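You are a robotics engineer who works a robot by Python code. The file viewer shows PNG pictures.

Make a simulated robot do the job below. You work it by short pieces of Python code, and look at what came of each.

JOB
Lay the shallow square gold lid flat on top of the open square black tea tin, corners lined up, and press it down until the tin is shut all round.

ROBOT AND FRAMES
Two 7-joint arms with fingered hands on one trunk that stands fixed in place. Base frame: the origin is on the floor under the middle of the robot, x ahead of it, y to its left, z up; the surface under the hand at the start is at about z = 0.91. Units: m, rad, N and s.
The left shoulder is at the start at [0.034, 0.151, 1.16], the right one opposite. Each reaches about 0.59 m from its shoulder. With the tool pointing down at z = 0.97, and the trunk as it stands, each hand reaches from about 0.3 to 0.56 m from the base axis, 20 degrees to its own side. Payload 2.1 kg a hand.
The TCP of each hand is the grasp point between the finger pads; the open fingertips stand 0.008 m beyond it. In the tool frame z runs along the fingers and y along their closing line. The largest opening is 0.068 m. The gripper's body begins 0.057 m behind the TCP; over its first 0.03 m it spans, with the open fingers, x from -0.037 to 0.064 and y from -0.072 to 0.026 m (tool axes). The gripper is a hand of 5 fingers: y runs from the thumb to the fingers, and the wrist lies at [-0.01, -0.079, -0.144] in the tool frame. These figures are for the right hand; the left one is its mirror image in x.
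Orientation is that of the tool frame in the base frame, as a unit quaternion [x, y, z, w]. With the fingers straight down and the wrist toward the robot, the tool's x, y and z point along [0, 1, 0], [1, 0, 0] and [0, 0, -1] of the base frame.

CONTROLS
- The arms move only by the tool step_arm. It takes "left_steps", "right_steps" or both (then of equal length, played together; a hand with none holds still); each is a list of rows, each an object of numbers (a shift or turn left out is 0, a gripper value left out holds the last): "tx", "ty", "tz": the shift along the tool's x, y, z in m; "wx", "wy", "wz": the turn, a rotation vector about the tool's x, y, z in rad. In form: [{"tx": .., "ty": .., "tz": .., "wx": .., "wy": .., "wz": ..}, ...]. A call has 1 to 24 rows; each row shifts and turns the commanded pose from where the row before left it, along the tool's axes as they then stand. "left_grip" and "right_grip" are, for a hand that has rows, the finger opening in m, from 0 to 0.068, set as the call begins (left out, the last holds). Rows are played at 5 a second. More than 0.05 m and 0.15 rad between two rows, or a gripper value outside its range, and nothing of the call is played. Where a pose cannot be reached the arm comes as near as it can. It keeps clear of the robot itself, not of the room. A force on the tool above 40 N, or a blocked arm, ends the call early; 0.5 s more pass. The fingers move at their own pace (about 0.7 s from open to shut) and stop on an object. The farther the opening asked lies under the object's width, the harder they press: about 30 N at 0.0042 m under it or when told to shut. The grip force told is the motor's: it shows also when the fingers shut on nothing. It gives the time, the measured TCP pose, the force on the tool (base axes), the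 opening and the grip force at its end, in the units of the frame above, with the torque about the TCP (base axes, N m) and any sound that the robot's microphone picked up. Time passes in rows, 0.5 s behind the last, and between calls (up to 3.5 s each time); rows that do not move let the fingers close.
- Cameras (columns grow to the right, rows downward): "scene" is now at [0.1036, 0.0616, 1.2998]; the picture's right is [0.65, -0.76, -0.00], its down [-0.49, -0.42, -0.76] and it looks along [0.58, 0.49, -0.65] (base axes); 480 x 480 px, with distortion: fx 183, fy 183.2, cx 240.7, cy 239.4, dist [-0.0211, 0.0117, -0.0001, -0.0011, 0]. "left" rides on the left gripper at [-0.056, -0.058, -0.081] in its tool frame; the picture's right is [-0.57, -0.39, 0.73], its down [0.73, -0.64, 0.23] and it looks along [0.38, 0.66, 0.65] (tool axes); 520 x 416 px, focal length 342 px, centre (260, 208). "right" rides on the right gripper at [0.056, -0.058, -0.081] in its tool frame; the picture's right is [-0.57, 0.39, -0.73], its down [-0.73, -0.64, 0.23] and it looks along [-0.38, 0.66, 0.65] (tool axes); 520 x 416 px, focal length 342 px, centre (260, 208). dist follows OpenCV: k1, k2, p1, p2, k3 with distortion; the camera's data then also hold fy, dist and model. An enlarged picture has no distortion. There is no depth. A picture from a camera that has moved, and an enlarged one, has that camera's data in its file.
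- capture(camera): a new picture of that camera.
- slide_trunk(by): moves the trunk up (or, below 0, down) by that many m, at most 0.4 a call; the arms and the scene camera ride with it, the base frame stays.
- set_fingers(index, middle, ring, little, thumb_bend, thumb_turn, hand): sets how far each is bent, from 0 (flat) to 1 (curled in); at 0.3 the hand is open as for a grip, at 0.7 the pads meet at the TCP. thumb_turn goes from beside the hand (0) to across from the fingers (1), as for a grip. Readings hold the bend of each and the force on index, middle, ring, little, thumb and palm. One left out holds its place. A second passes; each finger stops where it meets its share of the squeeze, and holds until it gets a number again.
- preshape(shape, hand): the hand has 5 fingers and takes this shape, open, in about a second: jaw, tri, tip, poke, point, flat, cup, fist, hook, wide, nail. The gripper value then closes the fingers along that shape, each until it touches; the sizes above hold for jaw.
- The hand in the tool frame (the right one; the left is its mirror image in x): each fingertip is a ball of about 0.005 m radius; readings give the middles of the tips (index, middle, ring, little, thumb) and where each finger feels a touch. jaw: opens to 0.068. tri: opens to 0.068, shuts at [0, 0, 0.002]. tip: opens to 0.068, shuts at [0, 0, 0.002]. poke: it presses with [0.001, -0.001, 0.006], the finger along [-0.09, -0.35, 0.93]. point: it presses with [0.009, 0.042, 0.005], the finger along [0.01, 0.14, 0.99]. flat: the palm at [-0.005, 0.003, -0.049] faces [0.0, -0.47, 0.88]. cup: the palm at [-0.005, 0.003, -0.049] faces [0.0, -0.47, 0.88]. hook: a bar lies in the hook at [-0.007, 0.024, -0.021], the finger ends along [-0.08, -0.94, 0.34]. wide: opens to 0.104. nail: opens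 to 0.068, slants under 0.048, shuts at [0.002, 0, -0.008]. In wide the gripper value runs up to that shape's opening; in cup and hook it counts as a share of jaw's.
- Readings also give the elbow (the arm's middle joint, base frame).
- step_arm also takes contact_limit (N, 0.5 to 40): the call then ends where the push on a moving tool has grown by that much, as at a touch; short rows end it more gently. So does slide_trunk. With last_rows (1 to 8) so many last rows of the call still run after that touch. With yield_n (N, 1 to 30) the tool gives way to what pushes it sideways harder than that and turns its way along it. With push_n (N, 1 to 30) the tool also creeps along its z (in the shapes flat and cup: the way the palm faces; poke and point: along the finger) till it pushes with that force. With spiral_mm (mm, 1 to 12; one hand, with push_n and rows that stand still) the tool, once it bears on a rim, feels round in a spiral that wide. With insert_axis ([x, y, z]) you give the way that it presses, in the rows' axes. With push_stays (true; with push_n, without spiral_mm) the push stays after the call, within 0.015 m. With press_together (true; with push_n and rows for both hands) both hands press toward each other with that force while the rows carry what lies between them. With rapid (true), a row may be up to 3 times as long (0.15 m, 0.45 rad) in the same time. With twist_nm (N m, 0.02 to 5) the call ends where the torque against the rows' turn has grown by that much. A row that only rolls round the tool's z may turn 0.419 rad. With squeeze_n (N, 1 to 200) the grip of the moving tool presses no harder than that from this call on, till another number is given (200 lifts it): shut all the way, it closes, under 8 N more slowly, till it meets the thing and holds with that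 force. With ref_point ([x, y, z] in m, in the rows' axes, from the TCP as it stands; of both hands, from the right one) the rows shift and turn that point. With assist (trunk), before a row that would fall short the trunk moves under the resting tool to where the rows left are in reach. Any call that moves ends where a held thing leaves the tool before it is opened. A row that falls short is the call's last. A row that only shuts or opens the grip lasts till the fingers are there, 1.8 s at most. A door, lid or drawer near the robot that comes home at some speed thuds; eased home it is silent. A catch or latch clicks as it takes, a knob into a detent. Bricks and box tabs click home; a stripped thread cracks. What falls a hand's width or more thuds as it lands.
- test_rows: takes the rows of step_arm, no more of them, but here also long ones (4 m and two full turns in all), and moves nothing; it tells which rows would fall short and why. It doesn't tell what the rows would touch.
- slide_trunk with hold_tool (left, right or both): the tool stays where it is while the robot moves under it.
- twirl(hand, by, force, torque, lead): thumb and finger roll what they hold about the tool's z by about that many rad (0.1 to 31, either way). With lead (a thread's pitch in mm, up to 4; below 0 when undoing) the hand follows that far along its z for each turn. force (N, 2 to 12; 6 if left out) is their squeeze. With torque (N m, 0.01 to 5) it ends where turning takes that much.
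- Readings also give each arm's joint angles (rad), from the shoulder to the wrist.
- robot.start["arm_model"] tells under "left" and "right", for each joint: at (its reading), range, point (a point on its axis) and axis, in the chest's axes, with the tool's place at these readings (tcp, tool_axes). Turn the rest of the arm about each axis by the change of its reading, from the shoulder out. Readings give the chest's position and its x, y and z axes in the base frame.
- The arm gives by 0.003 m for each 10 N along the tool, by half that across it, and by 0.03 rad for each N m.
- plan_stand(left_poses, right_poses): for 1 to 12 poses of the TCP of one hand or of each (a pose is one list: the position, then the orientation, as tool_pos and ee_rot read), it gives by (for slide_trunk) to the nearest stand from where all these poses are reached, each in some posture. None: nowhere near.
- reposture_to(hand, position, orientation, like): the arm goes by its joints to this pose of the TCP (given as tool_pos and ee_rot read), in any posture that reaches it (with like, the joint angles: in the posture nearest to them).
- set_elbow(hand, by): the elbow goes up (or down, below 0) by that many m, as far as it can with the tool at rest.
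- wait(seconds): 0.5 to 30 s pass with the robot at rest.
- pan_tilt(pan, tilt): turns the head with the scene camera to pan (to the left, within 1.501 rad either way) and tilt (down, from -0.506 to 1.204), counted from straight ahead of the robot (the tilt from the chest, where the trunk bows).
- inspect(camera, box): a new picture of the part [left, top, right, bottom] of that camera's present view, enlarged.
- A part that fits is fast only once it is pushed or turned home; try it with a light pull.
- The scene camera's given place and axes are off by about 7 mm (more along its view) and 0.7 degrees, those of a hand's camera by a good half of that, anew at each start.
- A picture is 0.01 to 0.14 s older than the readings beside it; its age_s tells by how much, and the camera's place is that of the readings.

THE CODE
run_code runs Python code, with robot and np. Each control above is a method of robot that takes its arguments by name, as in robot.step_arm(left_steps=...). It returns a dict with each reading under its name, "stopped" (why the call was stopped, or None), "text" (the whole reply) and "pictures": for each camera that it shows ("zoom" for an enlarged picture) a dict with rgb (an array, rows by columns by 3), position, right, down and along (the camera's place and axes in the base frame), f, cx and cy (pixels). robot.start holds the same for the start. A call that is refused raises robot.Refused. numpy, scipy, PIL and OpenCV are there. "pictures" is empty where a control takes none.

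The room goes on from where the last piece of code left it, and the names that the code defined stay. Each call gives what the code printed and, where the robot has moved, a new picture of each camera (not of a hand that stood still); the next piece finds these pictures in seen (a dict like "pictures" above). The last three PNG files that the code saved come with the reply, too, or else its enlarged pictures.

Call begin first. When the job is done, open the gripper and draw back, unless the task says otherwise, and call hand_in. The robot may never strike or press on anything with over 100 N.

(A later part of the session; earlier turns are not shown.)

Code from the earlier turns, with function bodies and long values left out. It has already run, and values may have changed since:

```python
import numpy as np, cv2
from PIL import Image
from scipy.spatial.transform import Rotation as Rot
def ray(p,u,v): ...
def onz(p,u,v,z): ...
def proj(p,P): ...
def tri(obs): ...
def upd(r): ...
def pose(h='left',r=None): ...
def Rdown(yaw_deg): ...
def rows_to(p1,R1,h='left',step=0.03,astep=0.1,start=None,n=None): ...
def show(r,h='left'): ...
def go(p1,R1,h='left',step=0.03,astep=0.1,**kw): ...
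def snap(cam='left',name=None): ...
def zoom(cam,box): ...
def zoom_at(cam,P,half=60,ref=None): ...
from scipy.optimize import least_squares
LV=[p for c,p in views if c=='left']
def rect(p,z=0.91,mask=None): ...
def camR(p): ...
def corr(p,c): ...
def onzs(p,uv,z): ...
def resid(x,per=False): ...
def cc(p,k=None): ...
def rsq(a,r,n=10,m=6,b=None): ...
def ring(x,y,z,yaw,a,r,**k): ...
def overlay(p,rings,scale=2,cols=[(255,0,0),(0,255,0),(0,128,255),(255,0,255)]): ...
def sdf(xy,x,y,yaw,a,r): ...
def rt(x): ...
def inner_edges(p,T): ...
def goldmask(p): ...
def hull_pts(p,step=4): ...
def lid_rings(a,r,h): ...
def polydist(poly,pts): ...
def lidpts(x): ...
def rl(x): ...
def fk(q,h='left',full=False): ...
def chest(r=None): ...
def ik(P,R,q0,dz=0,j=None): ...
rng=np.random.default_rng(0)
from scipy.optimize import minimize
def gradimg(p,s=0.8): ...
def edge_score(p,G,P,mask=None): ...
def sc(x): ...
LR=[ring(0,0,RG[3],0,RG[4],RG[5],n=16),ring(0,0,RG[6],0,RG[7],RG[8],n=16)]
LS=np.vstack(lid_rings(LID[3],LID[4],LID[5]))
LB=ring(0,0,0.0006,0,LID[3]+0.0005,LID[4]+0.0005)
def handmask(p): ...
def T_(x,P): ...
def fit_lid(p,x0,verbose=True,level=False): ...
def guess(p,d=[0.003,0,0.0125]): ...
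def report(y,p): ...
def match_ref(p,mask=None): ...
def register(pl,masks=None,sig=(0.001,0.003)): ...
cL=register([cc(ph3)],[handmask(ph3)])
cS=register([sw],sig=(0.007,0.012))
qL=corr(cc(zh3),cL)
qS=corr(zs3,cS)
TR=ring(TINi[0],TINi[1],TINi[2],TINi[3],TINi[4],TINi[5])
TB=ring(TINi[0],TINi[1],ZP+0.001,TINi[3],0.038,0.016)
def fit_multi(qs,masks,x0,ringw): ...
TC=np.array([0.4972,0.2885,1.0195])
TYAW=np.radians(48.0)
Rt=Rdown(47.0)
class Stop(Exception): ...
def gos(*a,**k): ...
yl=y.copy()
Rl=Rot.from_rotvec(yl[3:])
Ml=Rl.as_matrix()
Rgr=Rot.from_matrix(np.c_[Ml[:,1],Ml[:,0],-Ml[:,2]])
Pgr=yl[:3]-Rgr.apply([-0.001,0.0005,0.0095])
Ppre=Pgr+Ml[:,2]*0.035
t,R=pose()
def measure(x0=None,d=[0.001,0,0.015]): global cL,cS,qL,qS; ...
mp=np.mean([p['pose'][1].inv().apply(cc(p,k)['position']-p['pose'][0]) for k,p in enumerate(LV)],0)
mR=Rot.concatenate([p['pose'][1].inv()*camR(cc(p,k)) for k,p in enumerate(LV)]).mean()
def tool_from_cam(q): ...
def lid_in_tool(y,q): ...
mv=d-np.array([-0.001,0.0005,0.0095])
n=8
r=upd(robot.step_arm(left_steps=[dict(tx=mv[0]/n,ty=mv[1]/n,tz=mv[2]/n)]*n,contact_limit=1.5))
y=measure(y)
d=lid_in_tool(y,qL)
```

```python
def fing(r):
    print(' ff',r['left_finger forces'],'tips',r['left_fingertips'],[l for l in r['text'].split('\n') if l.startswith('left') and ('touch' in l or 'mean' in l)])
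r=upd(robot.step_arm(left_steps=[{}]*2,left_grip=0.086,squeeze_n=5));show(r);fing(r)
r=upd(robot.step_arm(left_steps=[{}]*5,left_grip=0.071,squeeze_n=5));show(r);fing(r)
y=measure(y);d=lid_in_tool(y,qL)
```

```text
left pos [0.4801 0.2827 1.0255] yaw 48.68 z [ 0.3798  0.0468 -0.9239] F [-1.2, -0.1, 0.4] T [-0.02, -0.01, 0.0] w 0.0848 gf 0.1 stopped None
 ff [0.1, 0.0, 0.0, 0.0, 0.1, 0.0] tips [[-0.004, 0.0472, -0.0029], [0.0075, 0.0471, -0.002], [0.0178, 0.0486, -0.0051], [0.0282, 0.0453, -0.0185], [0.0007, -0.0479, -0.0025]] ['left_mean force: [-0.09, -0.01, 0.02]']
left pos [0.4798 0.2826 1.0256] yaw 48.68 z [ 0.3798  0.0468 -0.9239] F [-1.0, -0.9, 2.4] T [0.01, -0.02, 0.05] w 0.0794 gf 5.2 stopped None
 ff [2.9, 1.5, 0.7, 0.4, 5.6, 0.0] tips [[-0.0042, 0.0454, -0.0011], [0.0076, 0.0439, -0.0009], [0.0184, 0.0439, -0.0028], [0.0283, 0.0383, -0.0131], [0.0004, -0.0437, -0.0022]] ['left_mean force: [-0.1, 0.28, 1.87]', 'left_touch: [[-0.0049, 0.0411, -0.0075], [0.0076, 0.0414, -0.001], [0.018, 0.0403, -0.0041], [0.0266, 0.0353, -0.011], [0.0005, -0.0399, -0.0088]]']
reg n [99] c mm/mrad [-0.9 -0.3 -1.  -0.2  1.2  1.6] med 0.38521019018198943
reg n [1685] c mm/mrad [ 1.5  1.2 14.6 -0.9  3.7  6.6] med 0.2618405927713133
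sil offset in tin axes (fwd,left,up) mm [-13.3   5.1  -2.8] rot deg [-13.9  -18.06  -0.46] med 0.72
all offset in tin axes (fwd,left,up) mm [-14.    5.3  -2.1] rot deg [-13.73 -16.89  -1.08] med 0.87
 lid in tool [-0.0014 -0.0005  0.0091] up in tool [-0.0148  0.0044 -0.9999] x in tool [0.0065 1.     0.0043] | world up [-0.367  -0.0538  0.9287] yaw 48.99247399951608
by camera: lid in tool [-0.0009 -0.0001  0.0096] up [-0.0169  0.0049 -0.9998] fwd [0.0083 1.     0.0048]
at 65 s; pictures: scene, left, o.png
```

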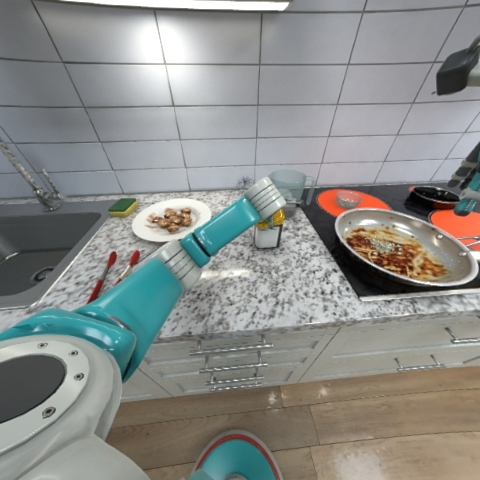

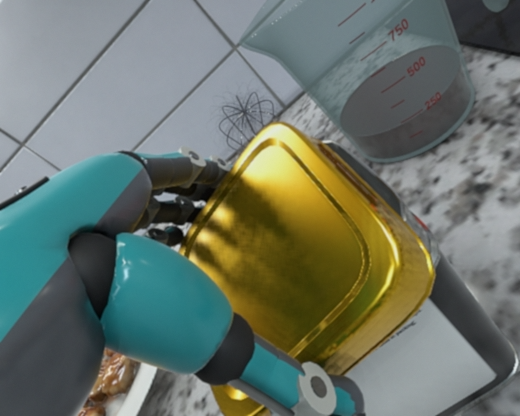

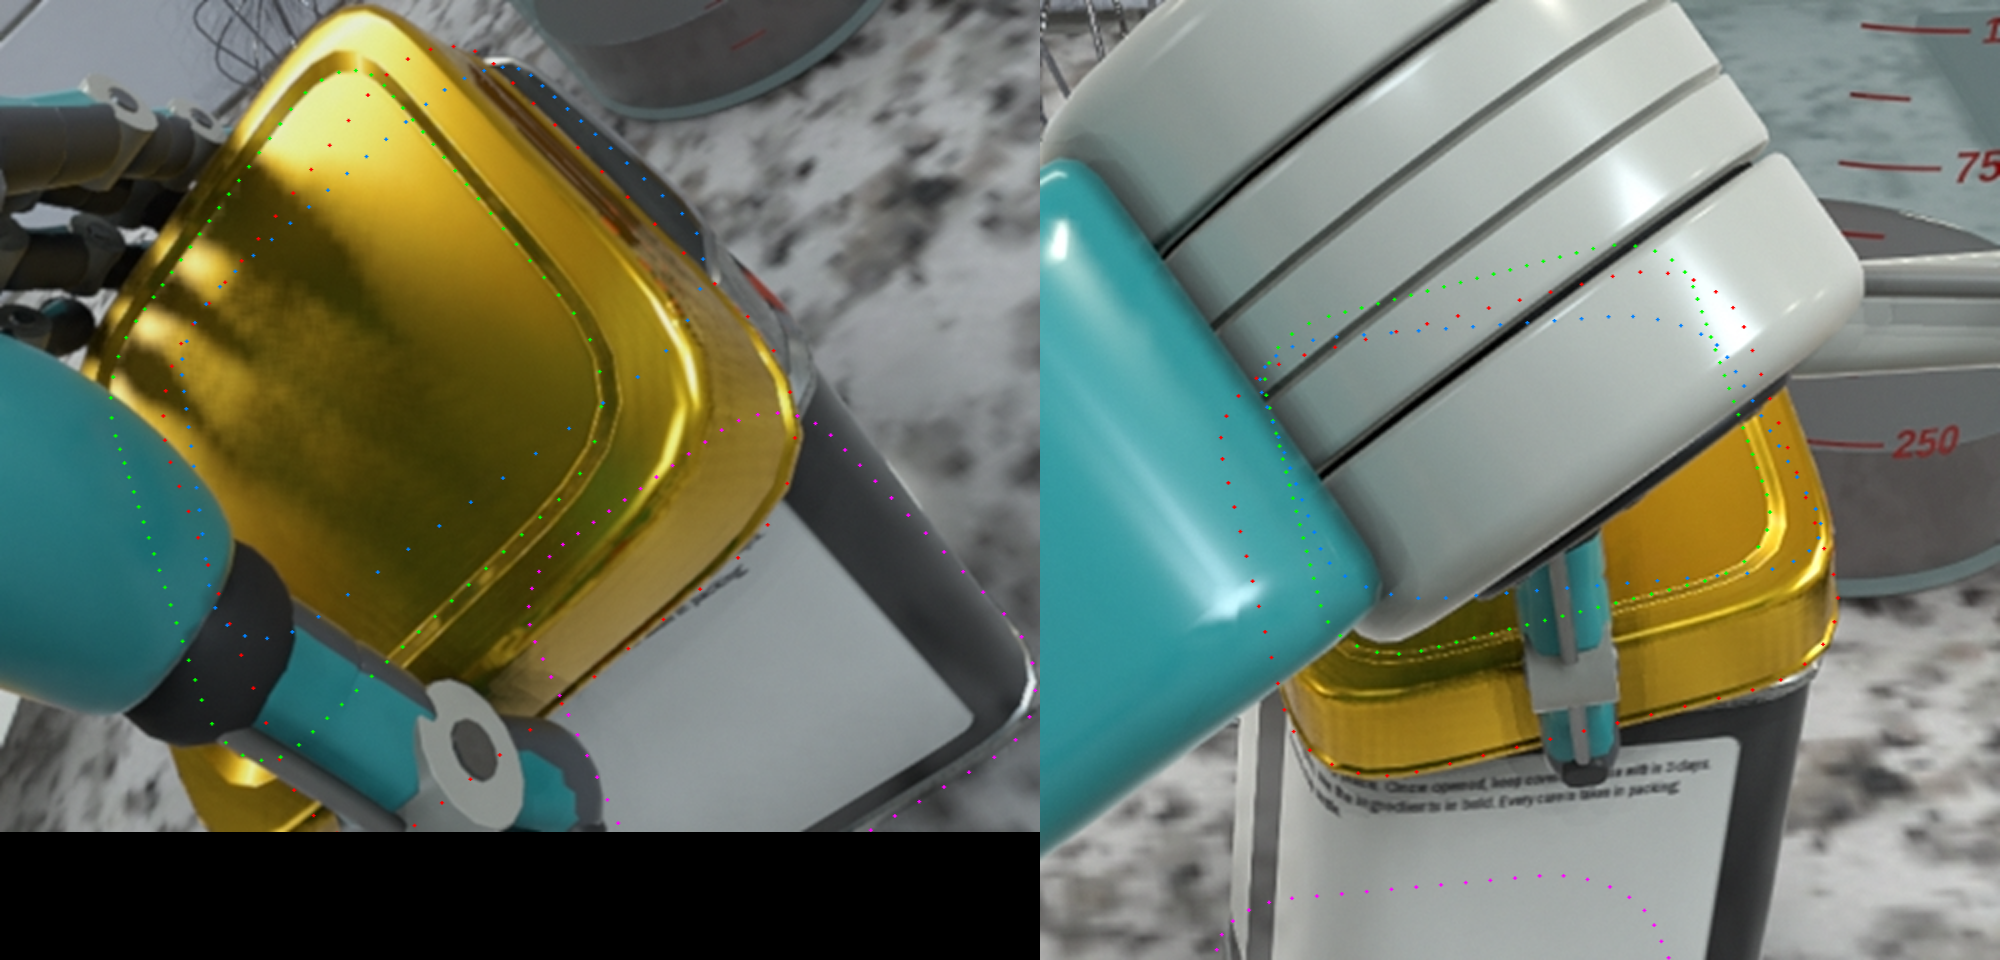

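```python
t,R=pose()
Rti=Rot.from_rotvec([0,0,TYAW])
Rt=Rdown(47.8)
dl=np.array([-0.0012,-0.0003,0.0095])
P1=t+[0,0,0.007]
P2=TC+Rti.apply([-0.009,0.004,0.010])-Rt.apply(dl)
P3=TC+Rti.apply([0,0,0.009])-Rt.apply(dl)
rows=rows_to(P1,R,n=2)+rows_to(P2,Rt,start=(P1,R),n=9)+rows_to(P3,Rt,start=(P2,Rt),n=3)
print(robot.test_rows(left_steps=rows)['text'])
r=upd(robot.step_arm(left_steps=rows));show(r);fing(r);print(r['left_joint angles'],P3)
y=measure(d=dl);d=lid_in_tool(y,qL)
```

```text
every row is in reach
left fingertips at the last pose, as now bent (base frame): [[0.53, 0.32, 1.04], [0.522, 0.327, 1.039], [0.514, 0.334, 1.041], [0.503, 0.337, 1.051], [0.468, 0.257, 1.04]]
left pos [0.5005 0.2897 1.038 ] yaw 47.44 z [ 0.0003  0.0063 -1.    ] F [-0.6, -1.0, 0.3] T [0.02, -0.05, -0.02] w 0.0759 gf 4.4 stopped None
 ff [3.3, 2.4, 0.3, 0.4, 6.4, 0.0] tips [[-0.0037, 0.0451, -0.0011], [0.0073, 0.0439, 0.0002], [0.0184, 0.0439, -0.0028], [0.0284, 0.0365, -0.0115], [0.0015, -0.0448, -0.0023]] ['left_touch: [[-0.004, 0.0409, -0.0057], [0.0075, 0.041, 0.0006], [0.0168, 0.0398, -0.004], [0.0286, 0.0352, -0.0093], [-0.0001, -0.0417, -0.0068]]']
[1.388, 0.442, -0.609, 0.777, 0.264, -1.497, 0.817] [0.4965 0.2895 1.038 ]
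reg n [289] c mm/mrad [ 0.6  0.5 -0.9 -1.4  1.3 -0.4] med 0.3032793992803243
reg n [1417] c mm/mrad [ 1.5  1.2 14.7 -0.9  3.6  6.5] med 0.25075195534118466
sil offset in tin axes (fwd,left,up) mm [ 0.4 -1.9  8.2] rot deg [-0.89  0.9   0.05] med 0.68
all offset in tin axes (fwd,left,up) mm [ 0.7 -1.9  7.9] rot deg [-0.18  0.68  0.07] med 0.75
 lid in tool [-0.0003 -0.0025  0.0106] up in tool [ 0.0073  0.0167 -0.9998] x in tool [0.0108 0.9998 0.0168] | world up [0.0056 0.011  0.9999] yaw 48.064669583426465
by camera: lid in tool [-0.0005 -0.0013  0.0113] up [ 0.005   0.0143 -0.9999] fwd [0.0088 0.9999 0.0143]
at 68 s; pictures: scene, left, o.png
```

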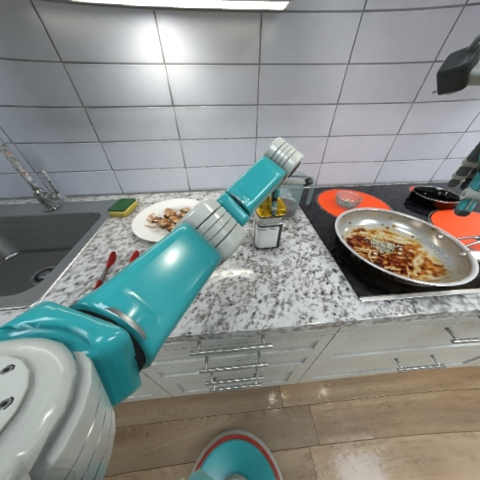

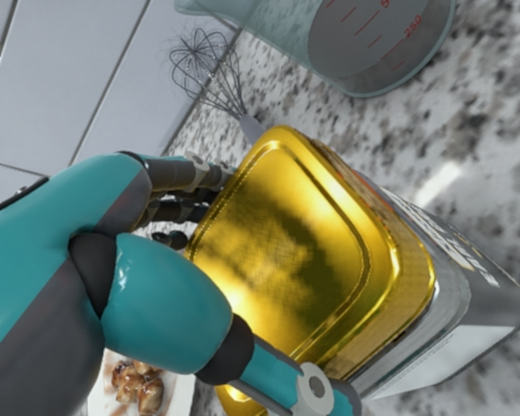

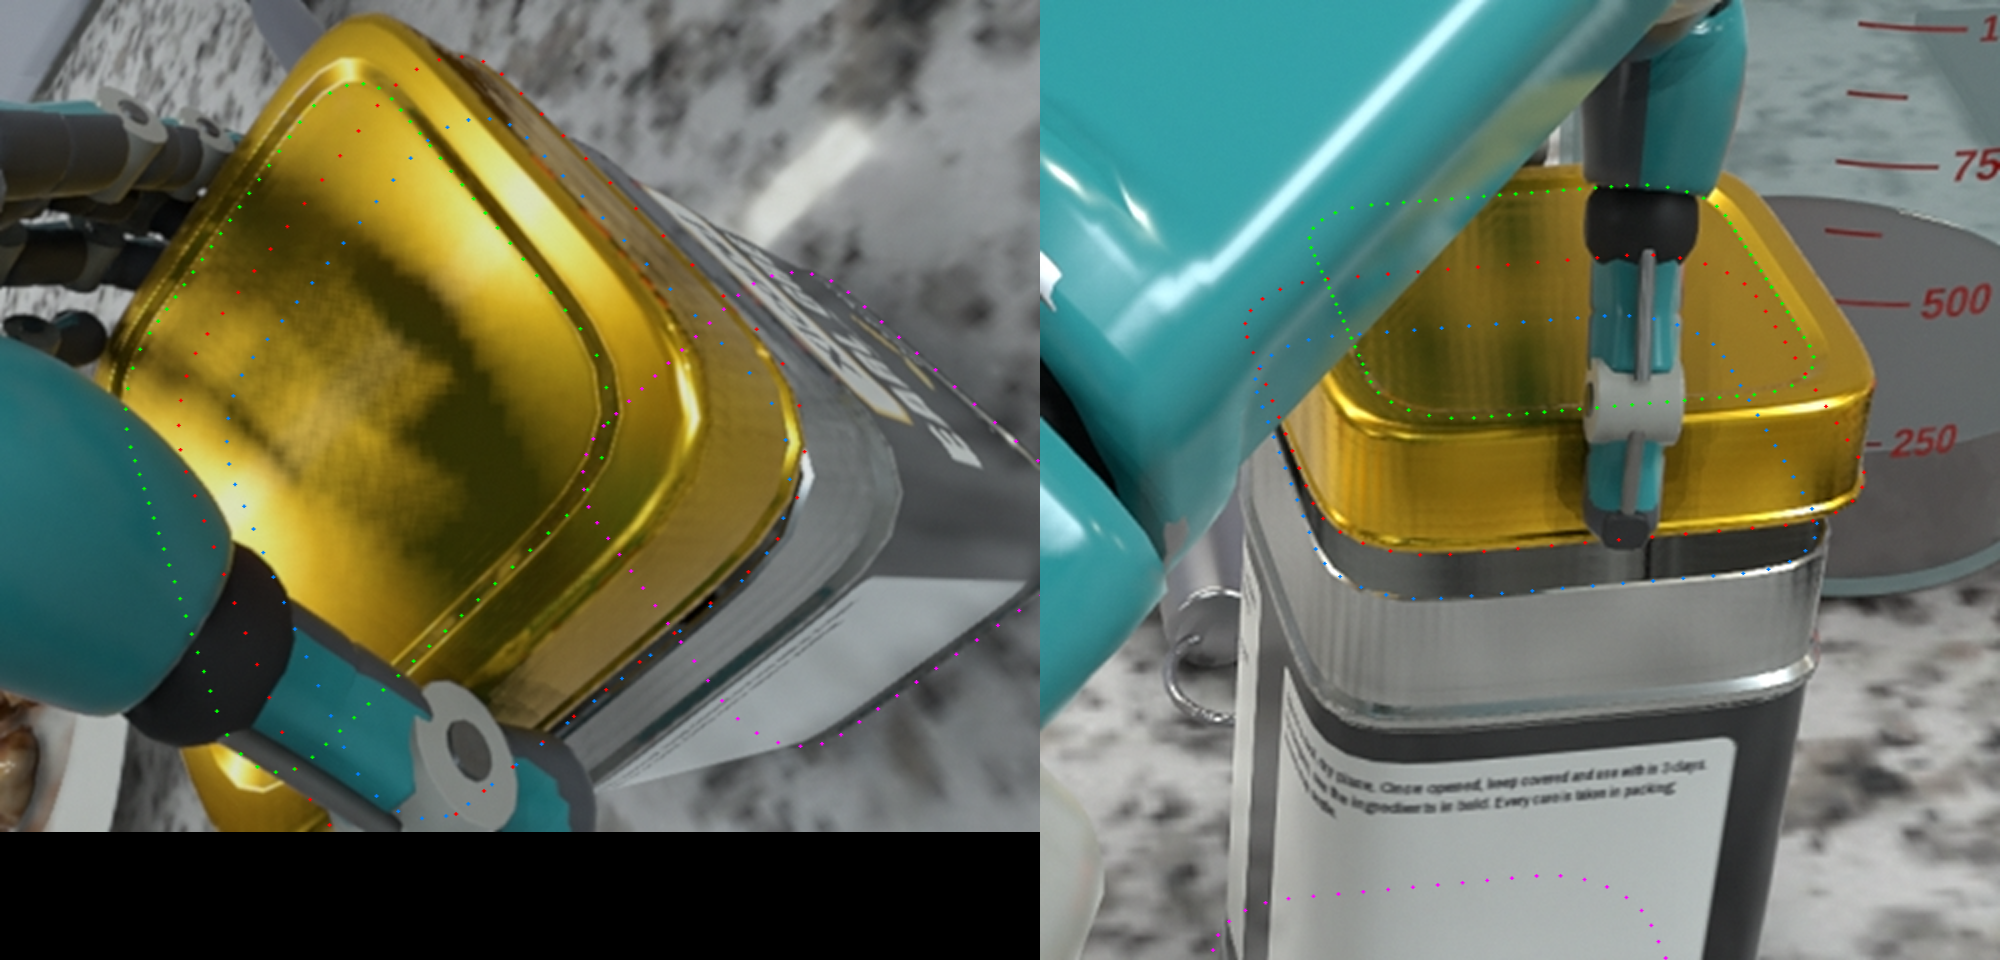

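```python
r=upd(robot.step_arm(left_steps=[dict(tx=0.0019,ty=-0.0006,tz=0.002,wx=-0.008),dict(tz=0.002),dict(tz=0.0015)]));show(r);fing(r)
y=measure(d=d);d=lid_in_tool(y,qL)
```

```text
left pos [0.4931 0.2911 1.0321] yaw 47.55 z [ 0.0074  0.0079 -0.9999] F [-0.7, 0.1, -0.4] T [-0.03, 0.01, -0.02] w 0.0759 gf 5.1 stopped None
 ff [3.2, 2.4, 1.2, 0.2, 6.6, 0.0] tips [[-0.0037, 0.0451, -0.0011], [0.0068, 0.0435, 0.0001], [0.0176, 0.0429, -0.002], [0.0293, 0.0356, -0.0111], [0.0009, -0.0447, -0.0019]] ['left_touch: [[-0.0039, 0.0402, -0.0054], [0.0068, 0.0397, -0.0002], [0.0168, 0.0403, -0.0028], -, [-0.0005, -0.0411, -0.0061]]']
reg n [314] c mm/mrad [ 0.  -0.3  0.2  0.2  2.3  1.4] med 0.28659880569934143
reg n [1476] c mm/mrad [ 1.6  1.3 14.8 -0.7  3.6  6.6] med 0.25443624472769066
sil offset in tin axes (fwd,left,up) mm [-1.2  1.6  1.3] rot deg [-1.6   0.14  1.42] med 0.65
all offset in tin axes (fwd,left,up) mm [-1.4  1.4  1.4] rot deg [-2.24  0.59  1.3 ] med 0.66
 lid in tool [-0.0034 -0.0007  0.0112] up in tool [ 0.0392  0.0203 -0.999 ] x in tool [0.0303 0.9993 0.0215] | world up [-0.0225  0.0336  0.9992] yaw 49.28411547375932
by camera: lid in tool [-0.0015 -0.0007  0.0116] up [ 0.0391  0.0195 -0.999 ] fwd [0.0305 0.9993 0.0207]
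at 70 s; pictures: scene, left, o.png
```

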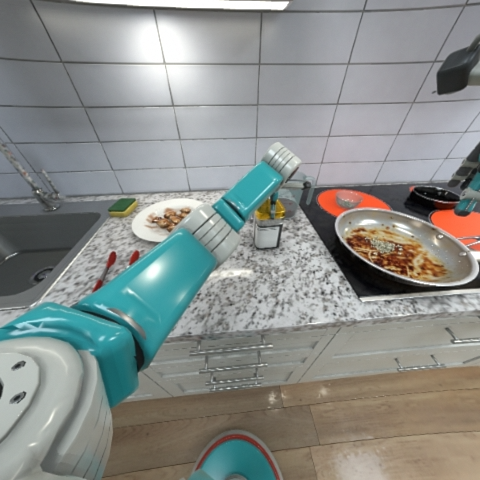

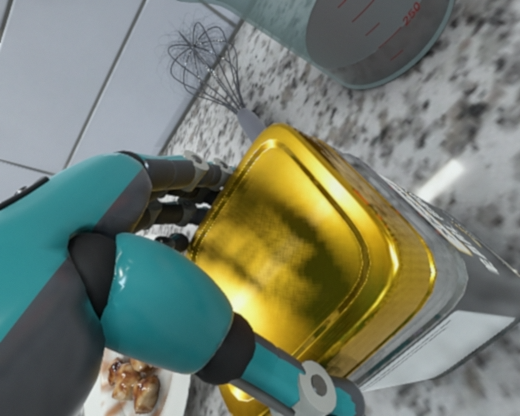

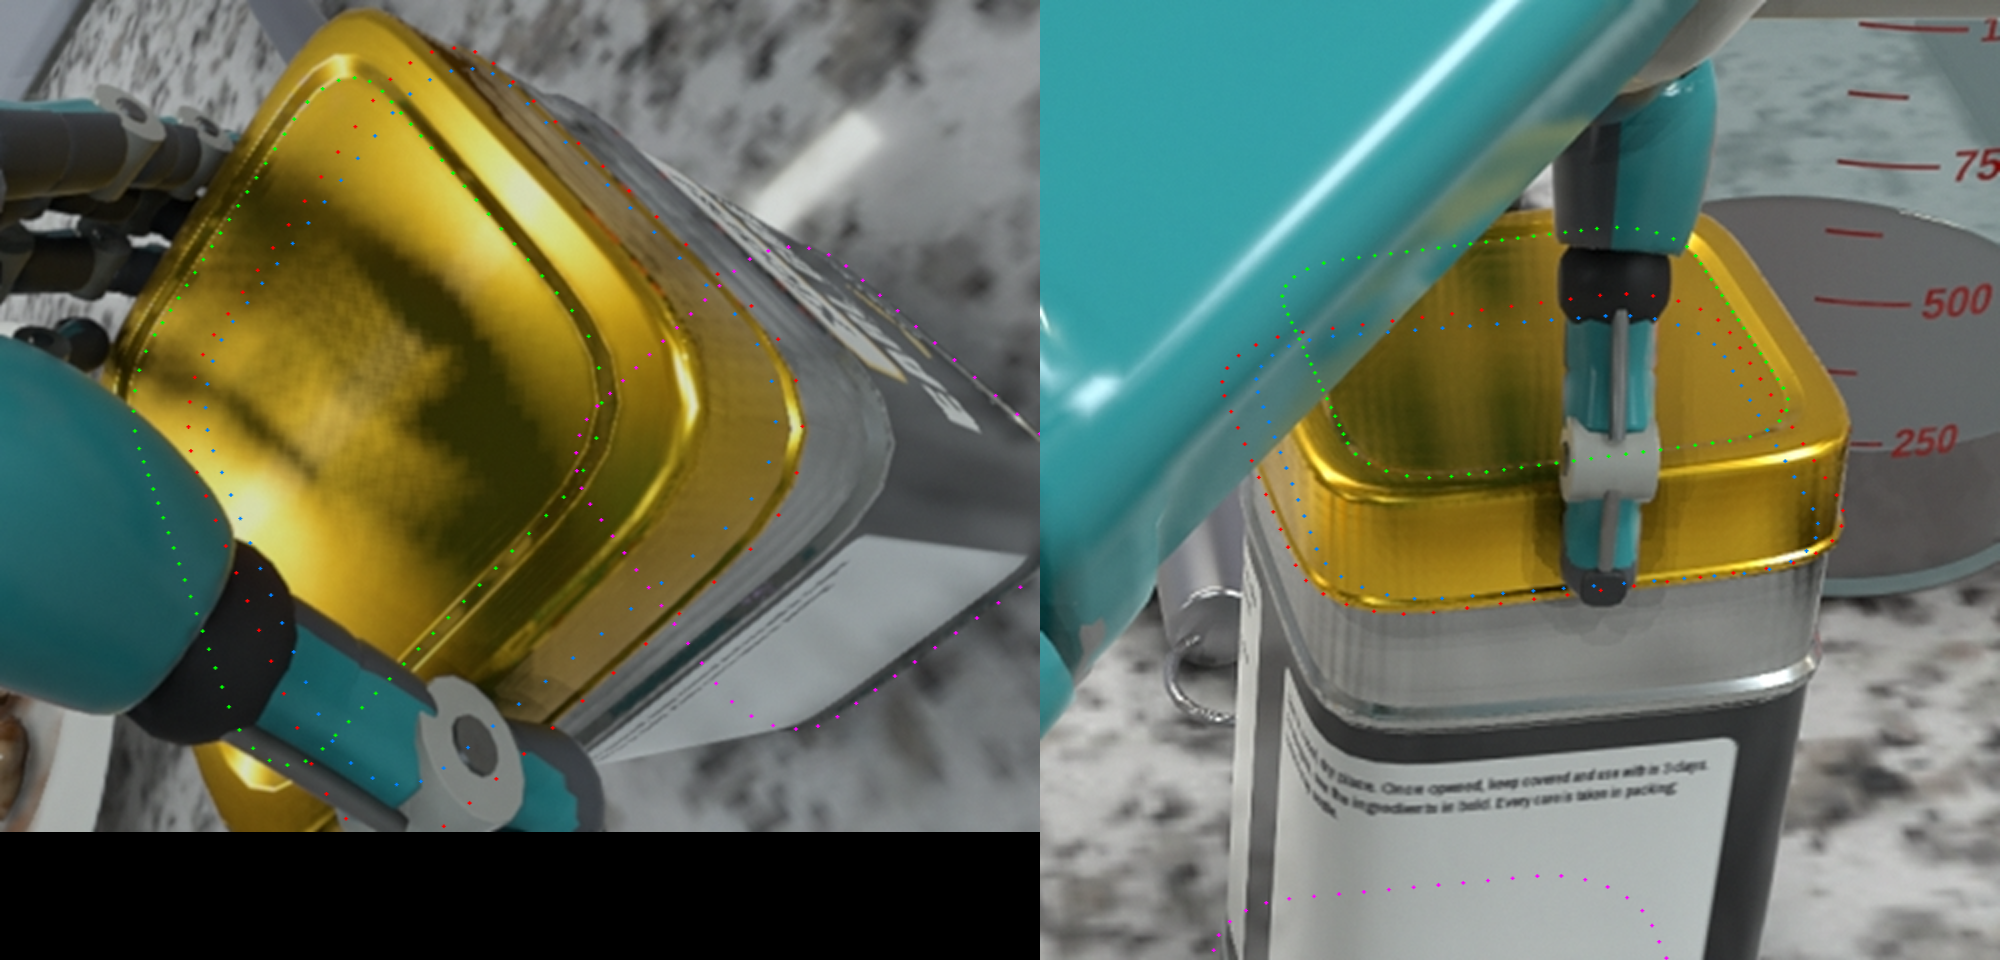

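```python
r=upd(robot.step_arm(left_steps=[dict(tx=-0.0004,ty=0.0004,tz=-0.0002,wy=0.016,wz=0.009)]*2,ref_point=[-0.0015,-0.0007,0.0116]));show(r);fing(r)
y=measure(d=d);d=lid_in_tool(y,qL)
```

```text
left pos [0.4968 0.2895 1.0321] yaw 46.66 z [-0.016   0.03   -0.9994] F [0.0, -0.1, -0.1] T [0.02, -0.03, 0.02] w 0.0759 gf 5.0 stopped None
 ff [3.2, 2.4, 1.1, 0.4, 6.8, 0.0] tips [[-0.0037, 0.0451, -0.0011], [0.0068, 0.0435, 0.0001], [0.0176, 0.0429, -0.002], [0.0293, 0.0356, -0.0111], [0.0009, -0.0447, -0.0019]] ['left_touch: [[-0.0041, 0.0404, -0.0058], [0.0072, 0.0398, -0.0004], [0.017, 0.0401, -0.0034], -, [0.0001, -0.0411, -0.0073]]']
reg n [294] c mm/mrad [ 1.5 -1.1 -0.   1.1  0.9 -0.5] med 0.2728473234101686
reg n [1368] c mm/mrad [ 1.6  1.3 14.7 -0.8  3.6  6.6] med 0.25226746450752835
sil offset in tin axes (fwd,left,up) mm [0.4 0.1 0.9] rot deg [ 0.75 -0.16  0.65] med 0.62
all offset in tin axes (fwd,left,up) mm [-0.  -0.   1.2] rot deg [-0.19  0.52  0.92] med 0.7
 lid in tool [-0.0014 -0.0006  0.0113] up in tool [ 0.0358  0.0198 -0.9992] x in tool [0.0387 0.999  0.0212] | world up [0.0036 0.0089 1.    ] yaw 48.921155127156105
by camera: lid in tool [-0.0014 -0.0009  0.0115] up [ 0.0376  0.019  -0.9991] fwd [0.0373 0.9991 0.0204]
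at 71 s; pictures: scene, o.png
```

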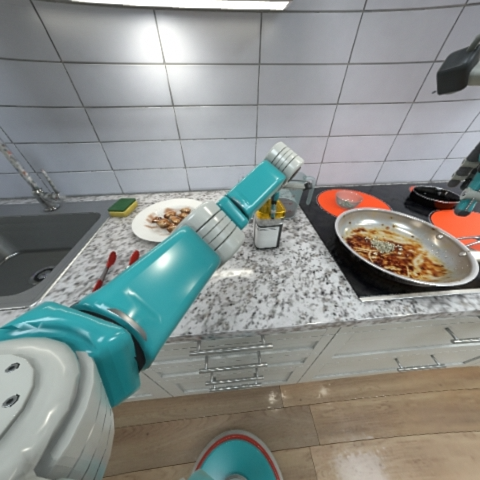

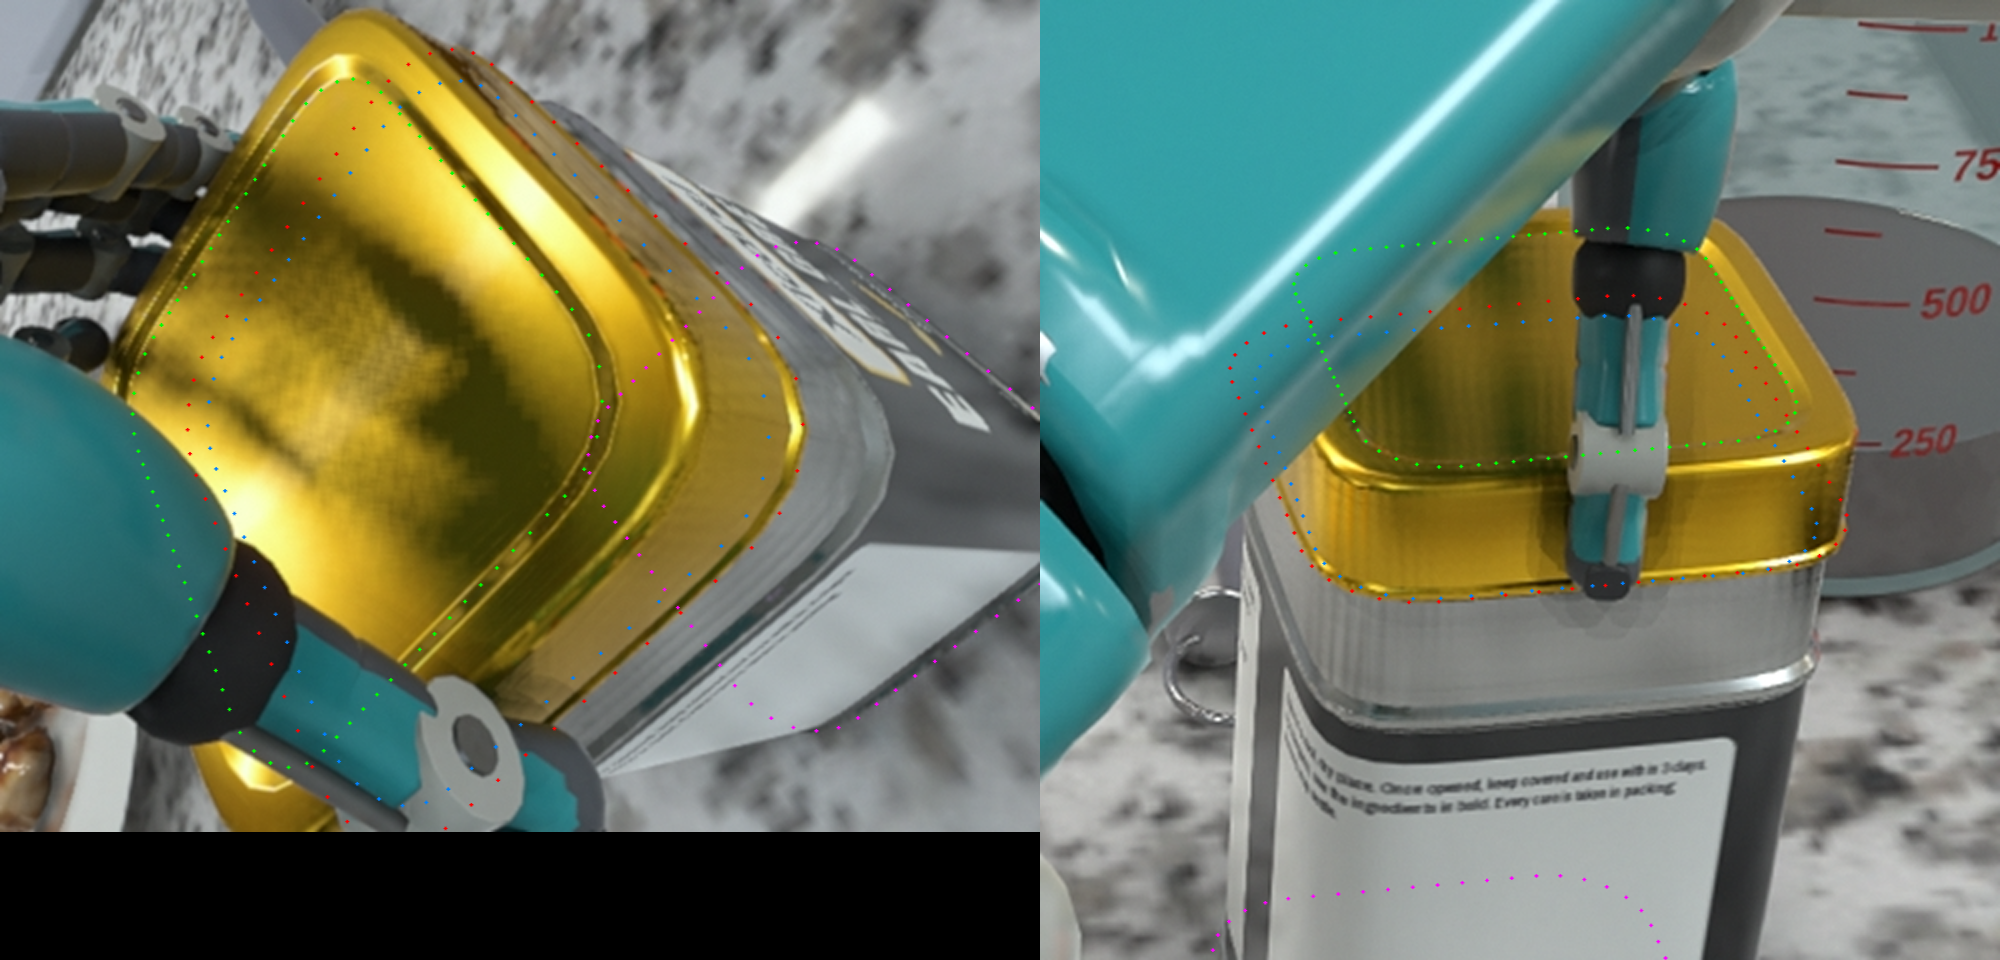

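```python
t,R=pose()
dn=R.inv().apply([0,0,-1.])
rows=[dict(tx=dn[0]*0.0015,ty=dn[1]*0.0015,tz=dn[2]*0.0015,wz=(0.01 if i==0 else 0)) for i in range(10)]
r=upd(robot.step_arm(left_steps=rows,contact_limit=3));show(r);fing(r)
print([l for l in r['text'].split('\n') if 'sound' in l or 'hear' in l])
y=measure(d=d);d=lid_in_tool(y,qL)
```

```text
left pos [0.4964 0.2907 1.0183] yaw 46.30 z [-0.0159  0.0301 -0.9994] F [-0.8, -0.5, -0.2] T [-0.02, 0.0, -0.01] w 0.0761 gf 5.0 stopped None
 ff [3.0, 2.6, 1.1, 0.1, 7.0, 0.1] tips [[-0.0037, 0.0451, -0.0011], [0.0068, 0.0435, 0.0001], [0.0176, 0.0429, -0.002], [0.0293, 0.0356, -0.0111], [0.0009, -0.0447, -0.0019]] ['left_touch: [[-0.0042, 0.0403, -0.0057], [0.0069, 0.0405, 0.0004], [0.0175, 0.0402, -0.0031], -, [0.0003, -0.0421, -0.0069]]']
[]
reg n [260] c mm/mrad [ 1.2 -0.9  0.  -0.8  0.2 -0.3] med 0.26783266874203254
reg n [1396] c mm/mrad [ 1.5  1.2 14.7 -0.9  3.7  6.5] med 0.24703551318130954
sil offset in tin axes (fwd,left,up) mm [  0.3   0.7 -12.9] rot deg [0.18 0.13 0.03] med 0.61
all offset in tin axes (fwd,left,up) mm [  0.2   0.5 -13. ] rot deg [-0.61  0.65 -0.21] med 0.68
 lid in tool [-0.002  -0.001   0.0117] up in tool [ 0.0433  0.0218 -0.9988] x in tool [0.0253 0.9994 0.0229] | world up [-0.0003  0.0156  0.9999] yaw 47.79096718127626
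by camera: lid in tool [-0.0015 -0.0007  0.0116] up [ 0.0444  0.0196 -0.9988] fwd [0.026  0.9994 0.0208]
at 73 s; pictures: scene, left, o.png
```

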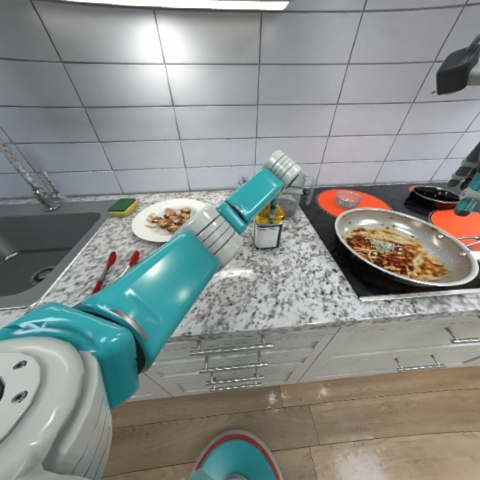

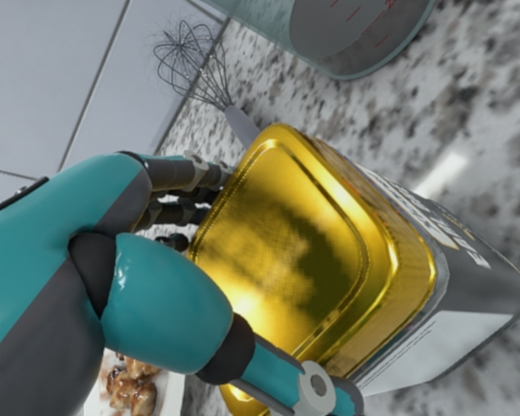

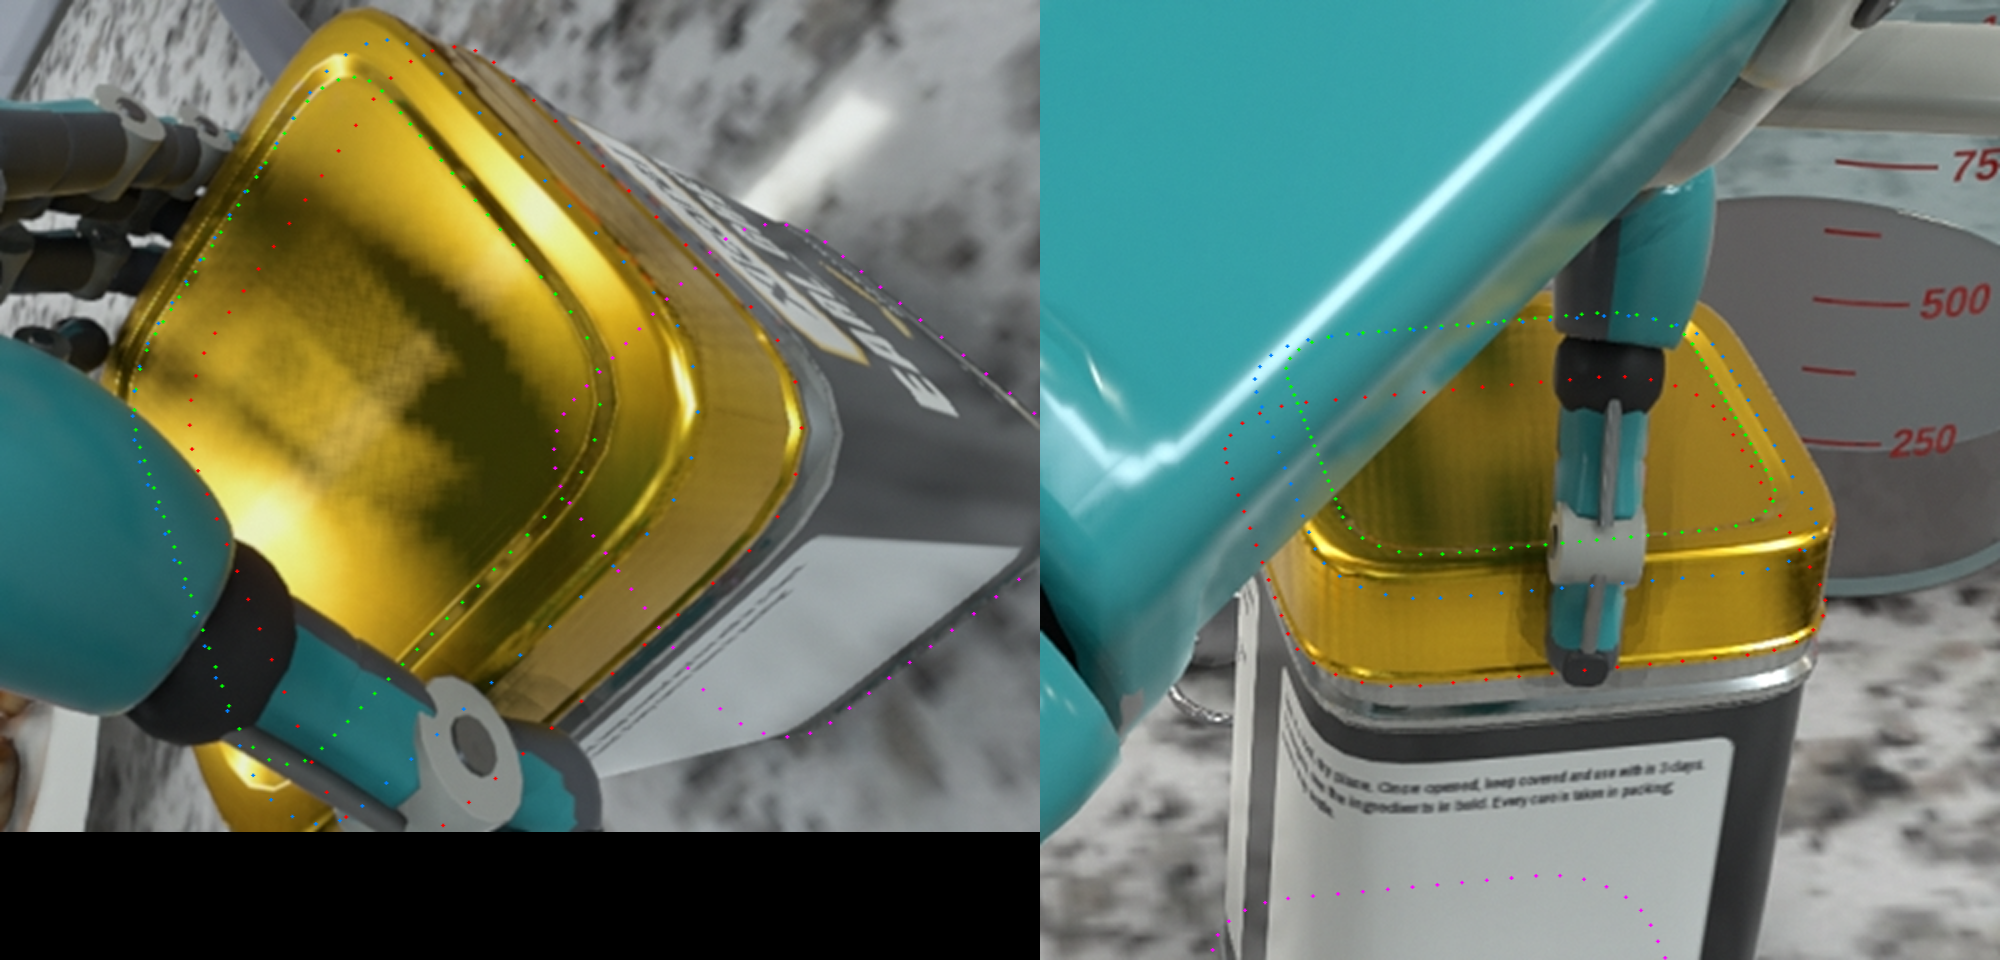

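```python
rows=[dict(tx=dn[0]*0.001,ty=dn[1]*0.001,tz=dn[2]*0.001) for i in range(6)]
r=upd(robot.step_arm(left_steps=rows,contact_limit=3));show(r);fing(r)
print(r['text'].split('\n')[-4:])
y=measure(d=d);d=lid_in_tool(y,qL)
```

```text
left pos [0.4961 0.2916 1.0169] yaw 46.20 z [-0.0159  0.0301 -0.9994] F [-0.5, -0.5, 0.5] T [0.06, -0.05, -0.04] w 0.076 gf 5.3 stopped stopped in row 4 (left hand): the force on the tool changed by as much as was asked; the commanded pose now lies on the row's line, as far along as the tool got
 ff [3.1, 2.8, 1.4, 0.1, 7.8, 0.0] tips [[-0.0028, 0.0455, -0.0008], [0.0067, 0.0441, 0.0006], [0.0176, 0.0429, -0.002], [0.0293, 0.0356, -0.0111], [-0.0005, -0.0438, -0.0023]] ['left_touch: [[-0.004, 0.0404, -0.0057], [0.0072, 0.041, 0.001], [0.0171, 0.0403, -0.003], -, [0.0002, -0.0408, -0.0077]]']
['chest position: [0.0192, 0.0005, 1.1595]', 'chest axes: [[0.9977, 0.0, -0.068], [0.0, 1.0, -0.0009], [0.068, 0.0009, 0.9977]]', 'head pan, tilt: [0.705, 0.7]', "stopped in row 4 (left hand): the force on the tool changed by as much as was asked; the commanded pose now lies on the row's line, as far along as the tool got"]
reg n [268] c mm/mrad [ 0.1 -0.   0.1 -0.5  0.4  0.4] med 0.2651955245233529
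reg n [1389] c mm/mrad [ 1.5  1.2 14.8 -1.   3.7  6.5] med 0.25559100001529145
sil offset in tin axes (fwd,left,up) mm [  0.5   0.5 -13.9] rot deg [-0.22  0.15 -0.13] med 0.65
all offset in tin axes (fwd,left,up) mm [  0.3   0.5 -13.8] rot deg [-0.55  0.4  -0.15] med 0.66
 lid in tool [-0.0028 -0.0013  0.0111] up in tool [ 0.0421  0.0174 -0.999 ] x in tool [0.0283 0.9994 0.0186] | world up [-0.0025  0.0116  0.9999] yaw 47.85003306803362
by camera: lid in tool [-0.0015 -0.0006  0.0114] up [ 0.0437  0.0172 -0.9989] fwd [0.0278 0.9994 0.0184]
at 74 s; pictures: scene, o.png
```

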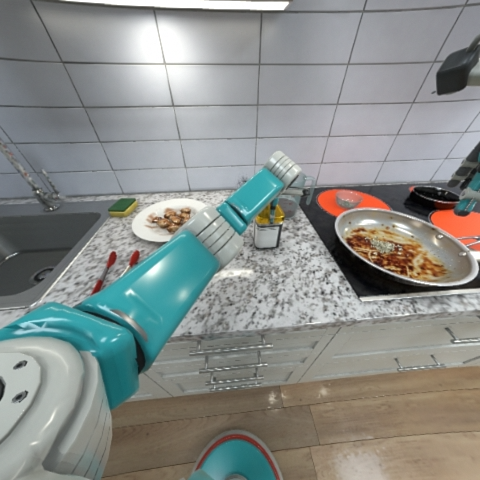

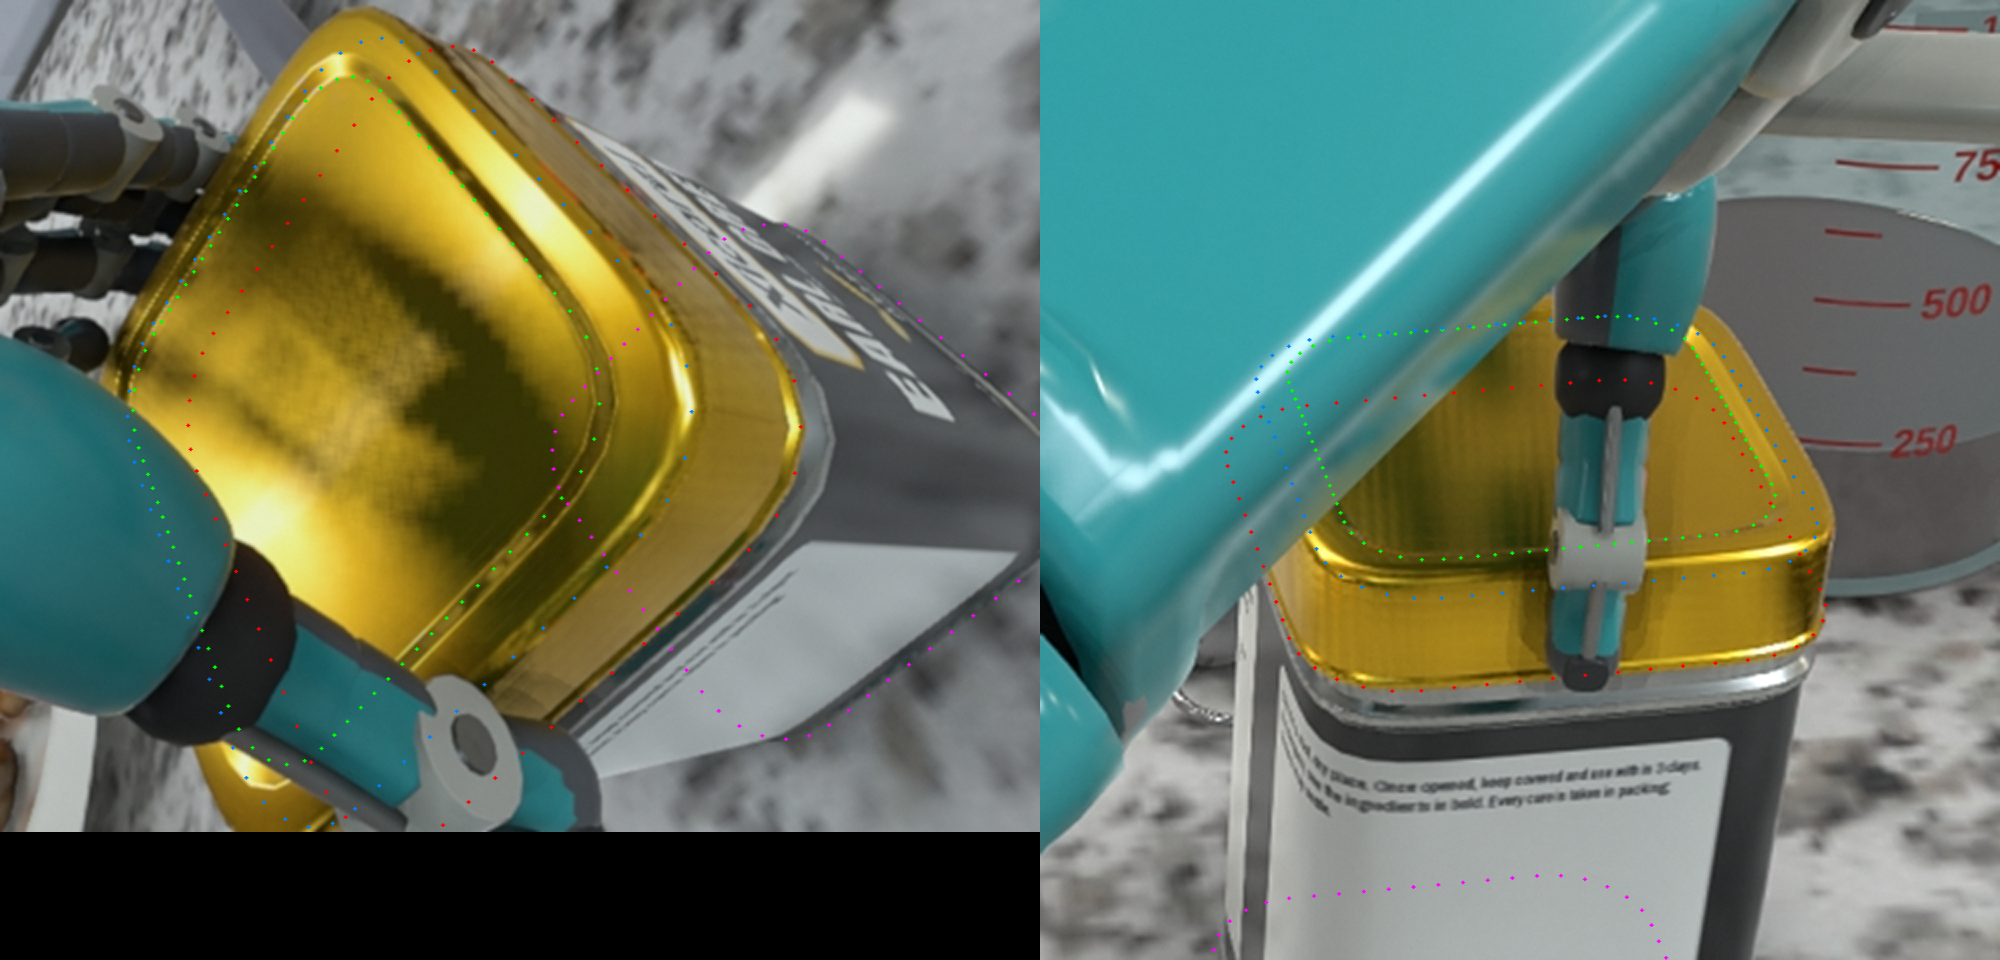

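```python
r=upd(robot.step_arm(left_steps=[{}]*4,left_grip=0.096));show(r);fing(r)
t,R=pose()
r=gos(t+[0,0,0.05],R,step=0.008)
r=gos([t[0],t[1],1.068],Rdown(48),step=0.008)
yrest=measure(y)
rest_zs=qS; rest_zl=qL
r=upd(robot.preshape(shape='fist',hand='left'));show(r);fing(r);print(r['left_bend'])
zf=zoom_at('scene',[0.497,0.289,1.05],35)
```

```text
left pos [0.4963 0.2917 1.0166] yaw 46.20 z [-0.0159  0.0301 -0.9994] F [0.5, 0.1, -0.6] T [0.02, 0.02, 0.02] w 0.0962 gf 0.0 stopped None
 ff [0.1, 0.0, 0.1, 0.0, 0.0, 0.0] tips [[-0.0039, 0.0523, -0.0065], [0.0067, 0.0533, -0.0059], [0.0182, 0.053, -0.0083], [0.0305, 0.049, -0.0221], [0.0, -0.0536, -0.0073]] ['left_mean force: [0.0, 0.18, 0.31]']
left pos [0.4967 0.2912 1.0671] yaw 46.20 z [-0.0159  0.0301 -0.9994] F [-0.2, -0.3, -0.5] T [0.02, -0.01, 0.01] w 0.0962 gf 0.1 stopped None
left pos [0.4962 0.2919 1.0685] yaw 48.06 z [-0.0044 -0.0004 -1.    ] F [-0.3, 0.5, 0.4] T [0.01, 0.0, -0.01] w 0.0962 gf 0.0 stopped None
reg n [684] c mm/mrad [-0.8  0.7 -0.  -0.5  1.1 -0.7] med 0.2734964626282198
reg n [1465] c mm/mrad [ 1.5  1.2 14.7 -1.   3.7  6.4] med 0.26186980111459734
sil offset in tin axes (fwd,left,up) mm [  0.3   0.6 -14.3] rot deg [-0.13 -0.56 -0.66] med 0.57
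all offset in tin axes (fwd,left,up) mm [  0.5   0.6 -14.2] rot deg [-0.07 -0.65 -0.56] med 0.83
 lid in tool [-0.0026 -0.0011  0.0632] up in tool [ 0.0043 -0.0147 -0.9999] x in tool [-0.0107  0.9998 -0.0147] | world up [-0.0086 -0.0076  0.9999] yaw 47.438772857111005
left pos [0.4963 0.2917 1.0686] yaw 48.06 z [-0.0044 -0.0004 -1.    ] F [0.4, -0.2, 0.1] T [-0.03, -0.04, 0.01] w 0.0 gf 0.2 stopped None
 ff [0.0, 0.1, 0.1, 0.1, 0.0, 0.0] tips [[-0.0036, -0.0039, -0.0361], [0.0059, -0.0052, -0.0354], [0.0174, -0.0078, -0.0372], [0.025, -0.007, -0.0388], [-0.0143, 0.0138, -0.0131]] []
[0.98, 0.98, 0.96, 0.94, 0.88, 0.64]
at 81 s; pictures: scene, left, o.png
```

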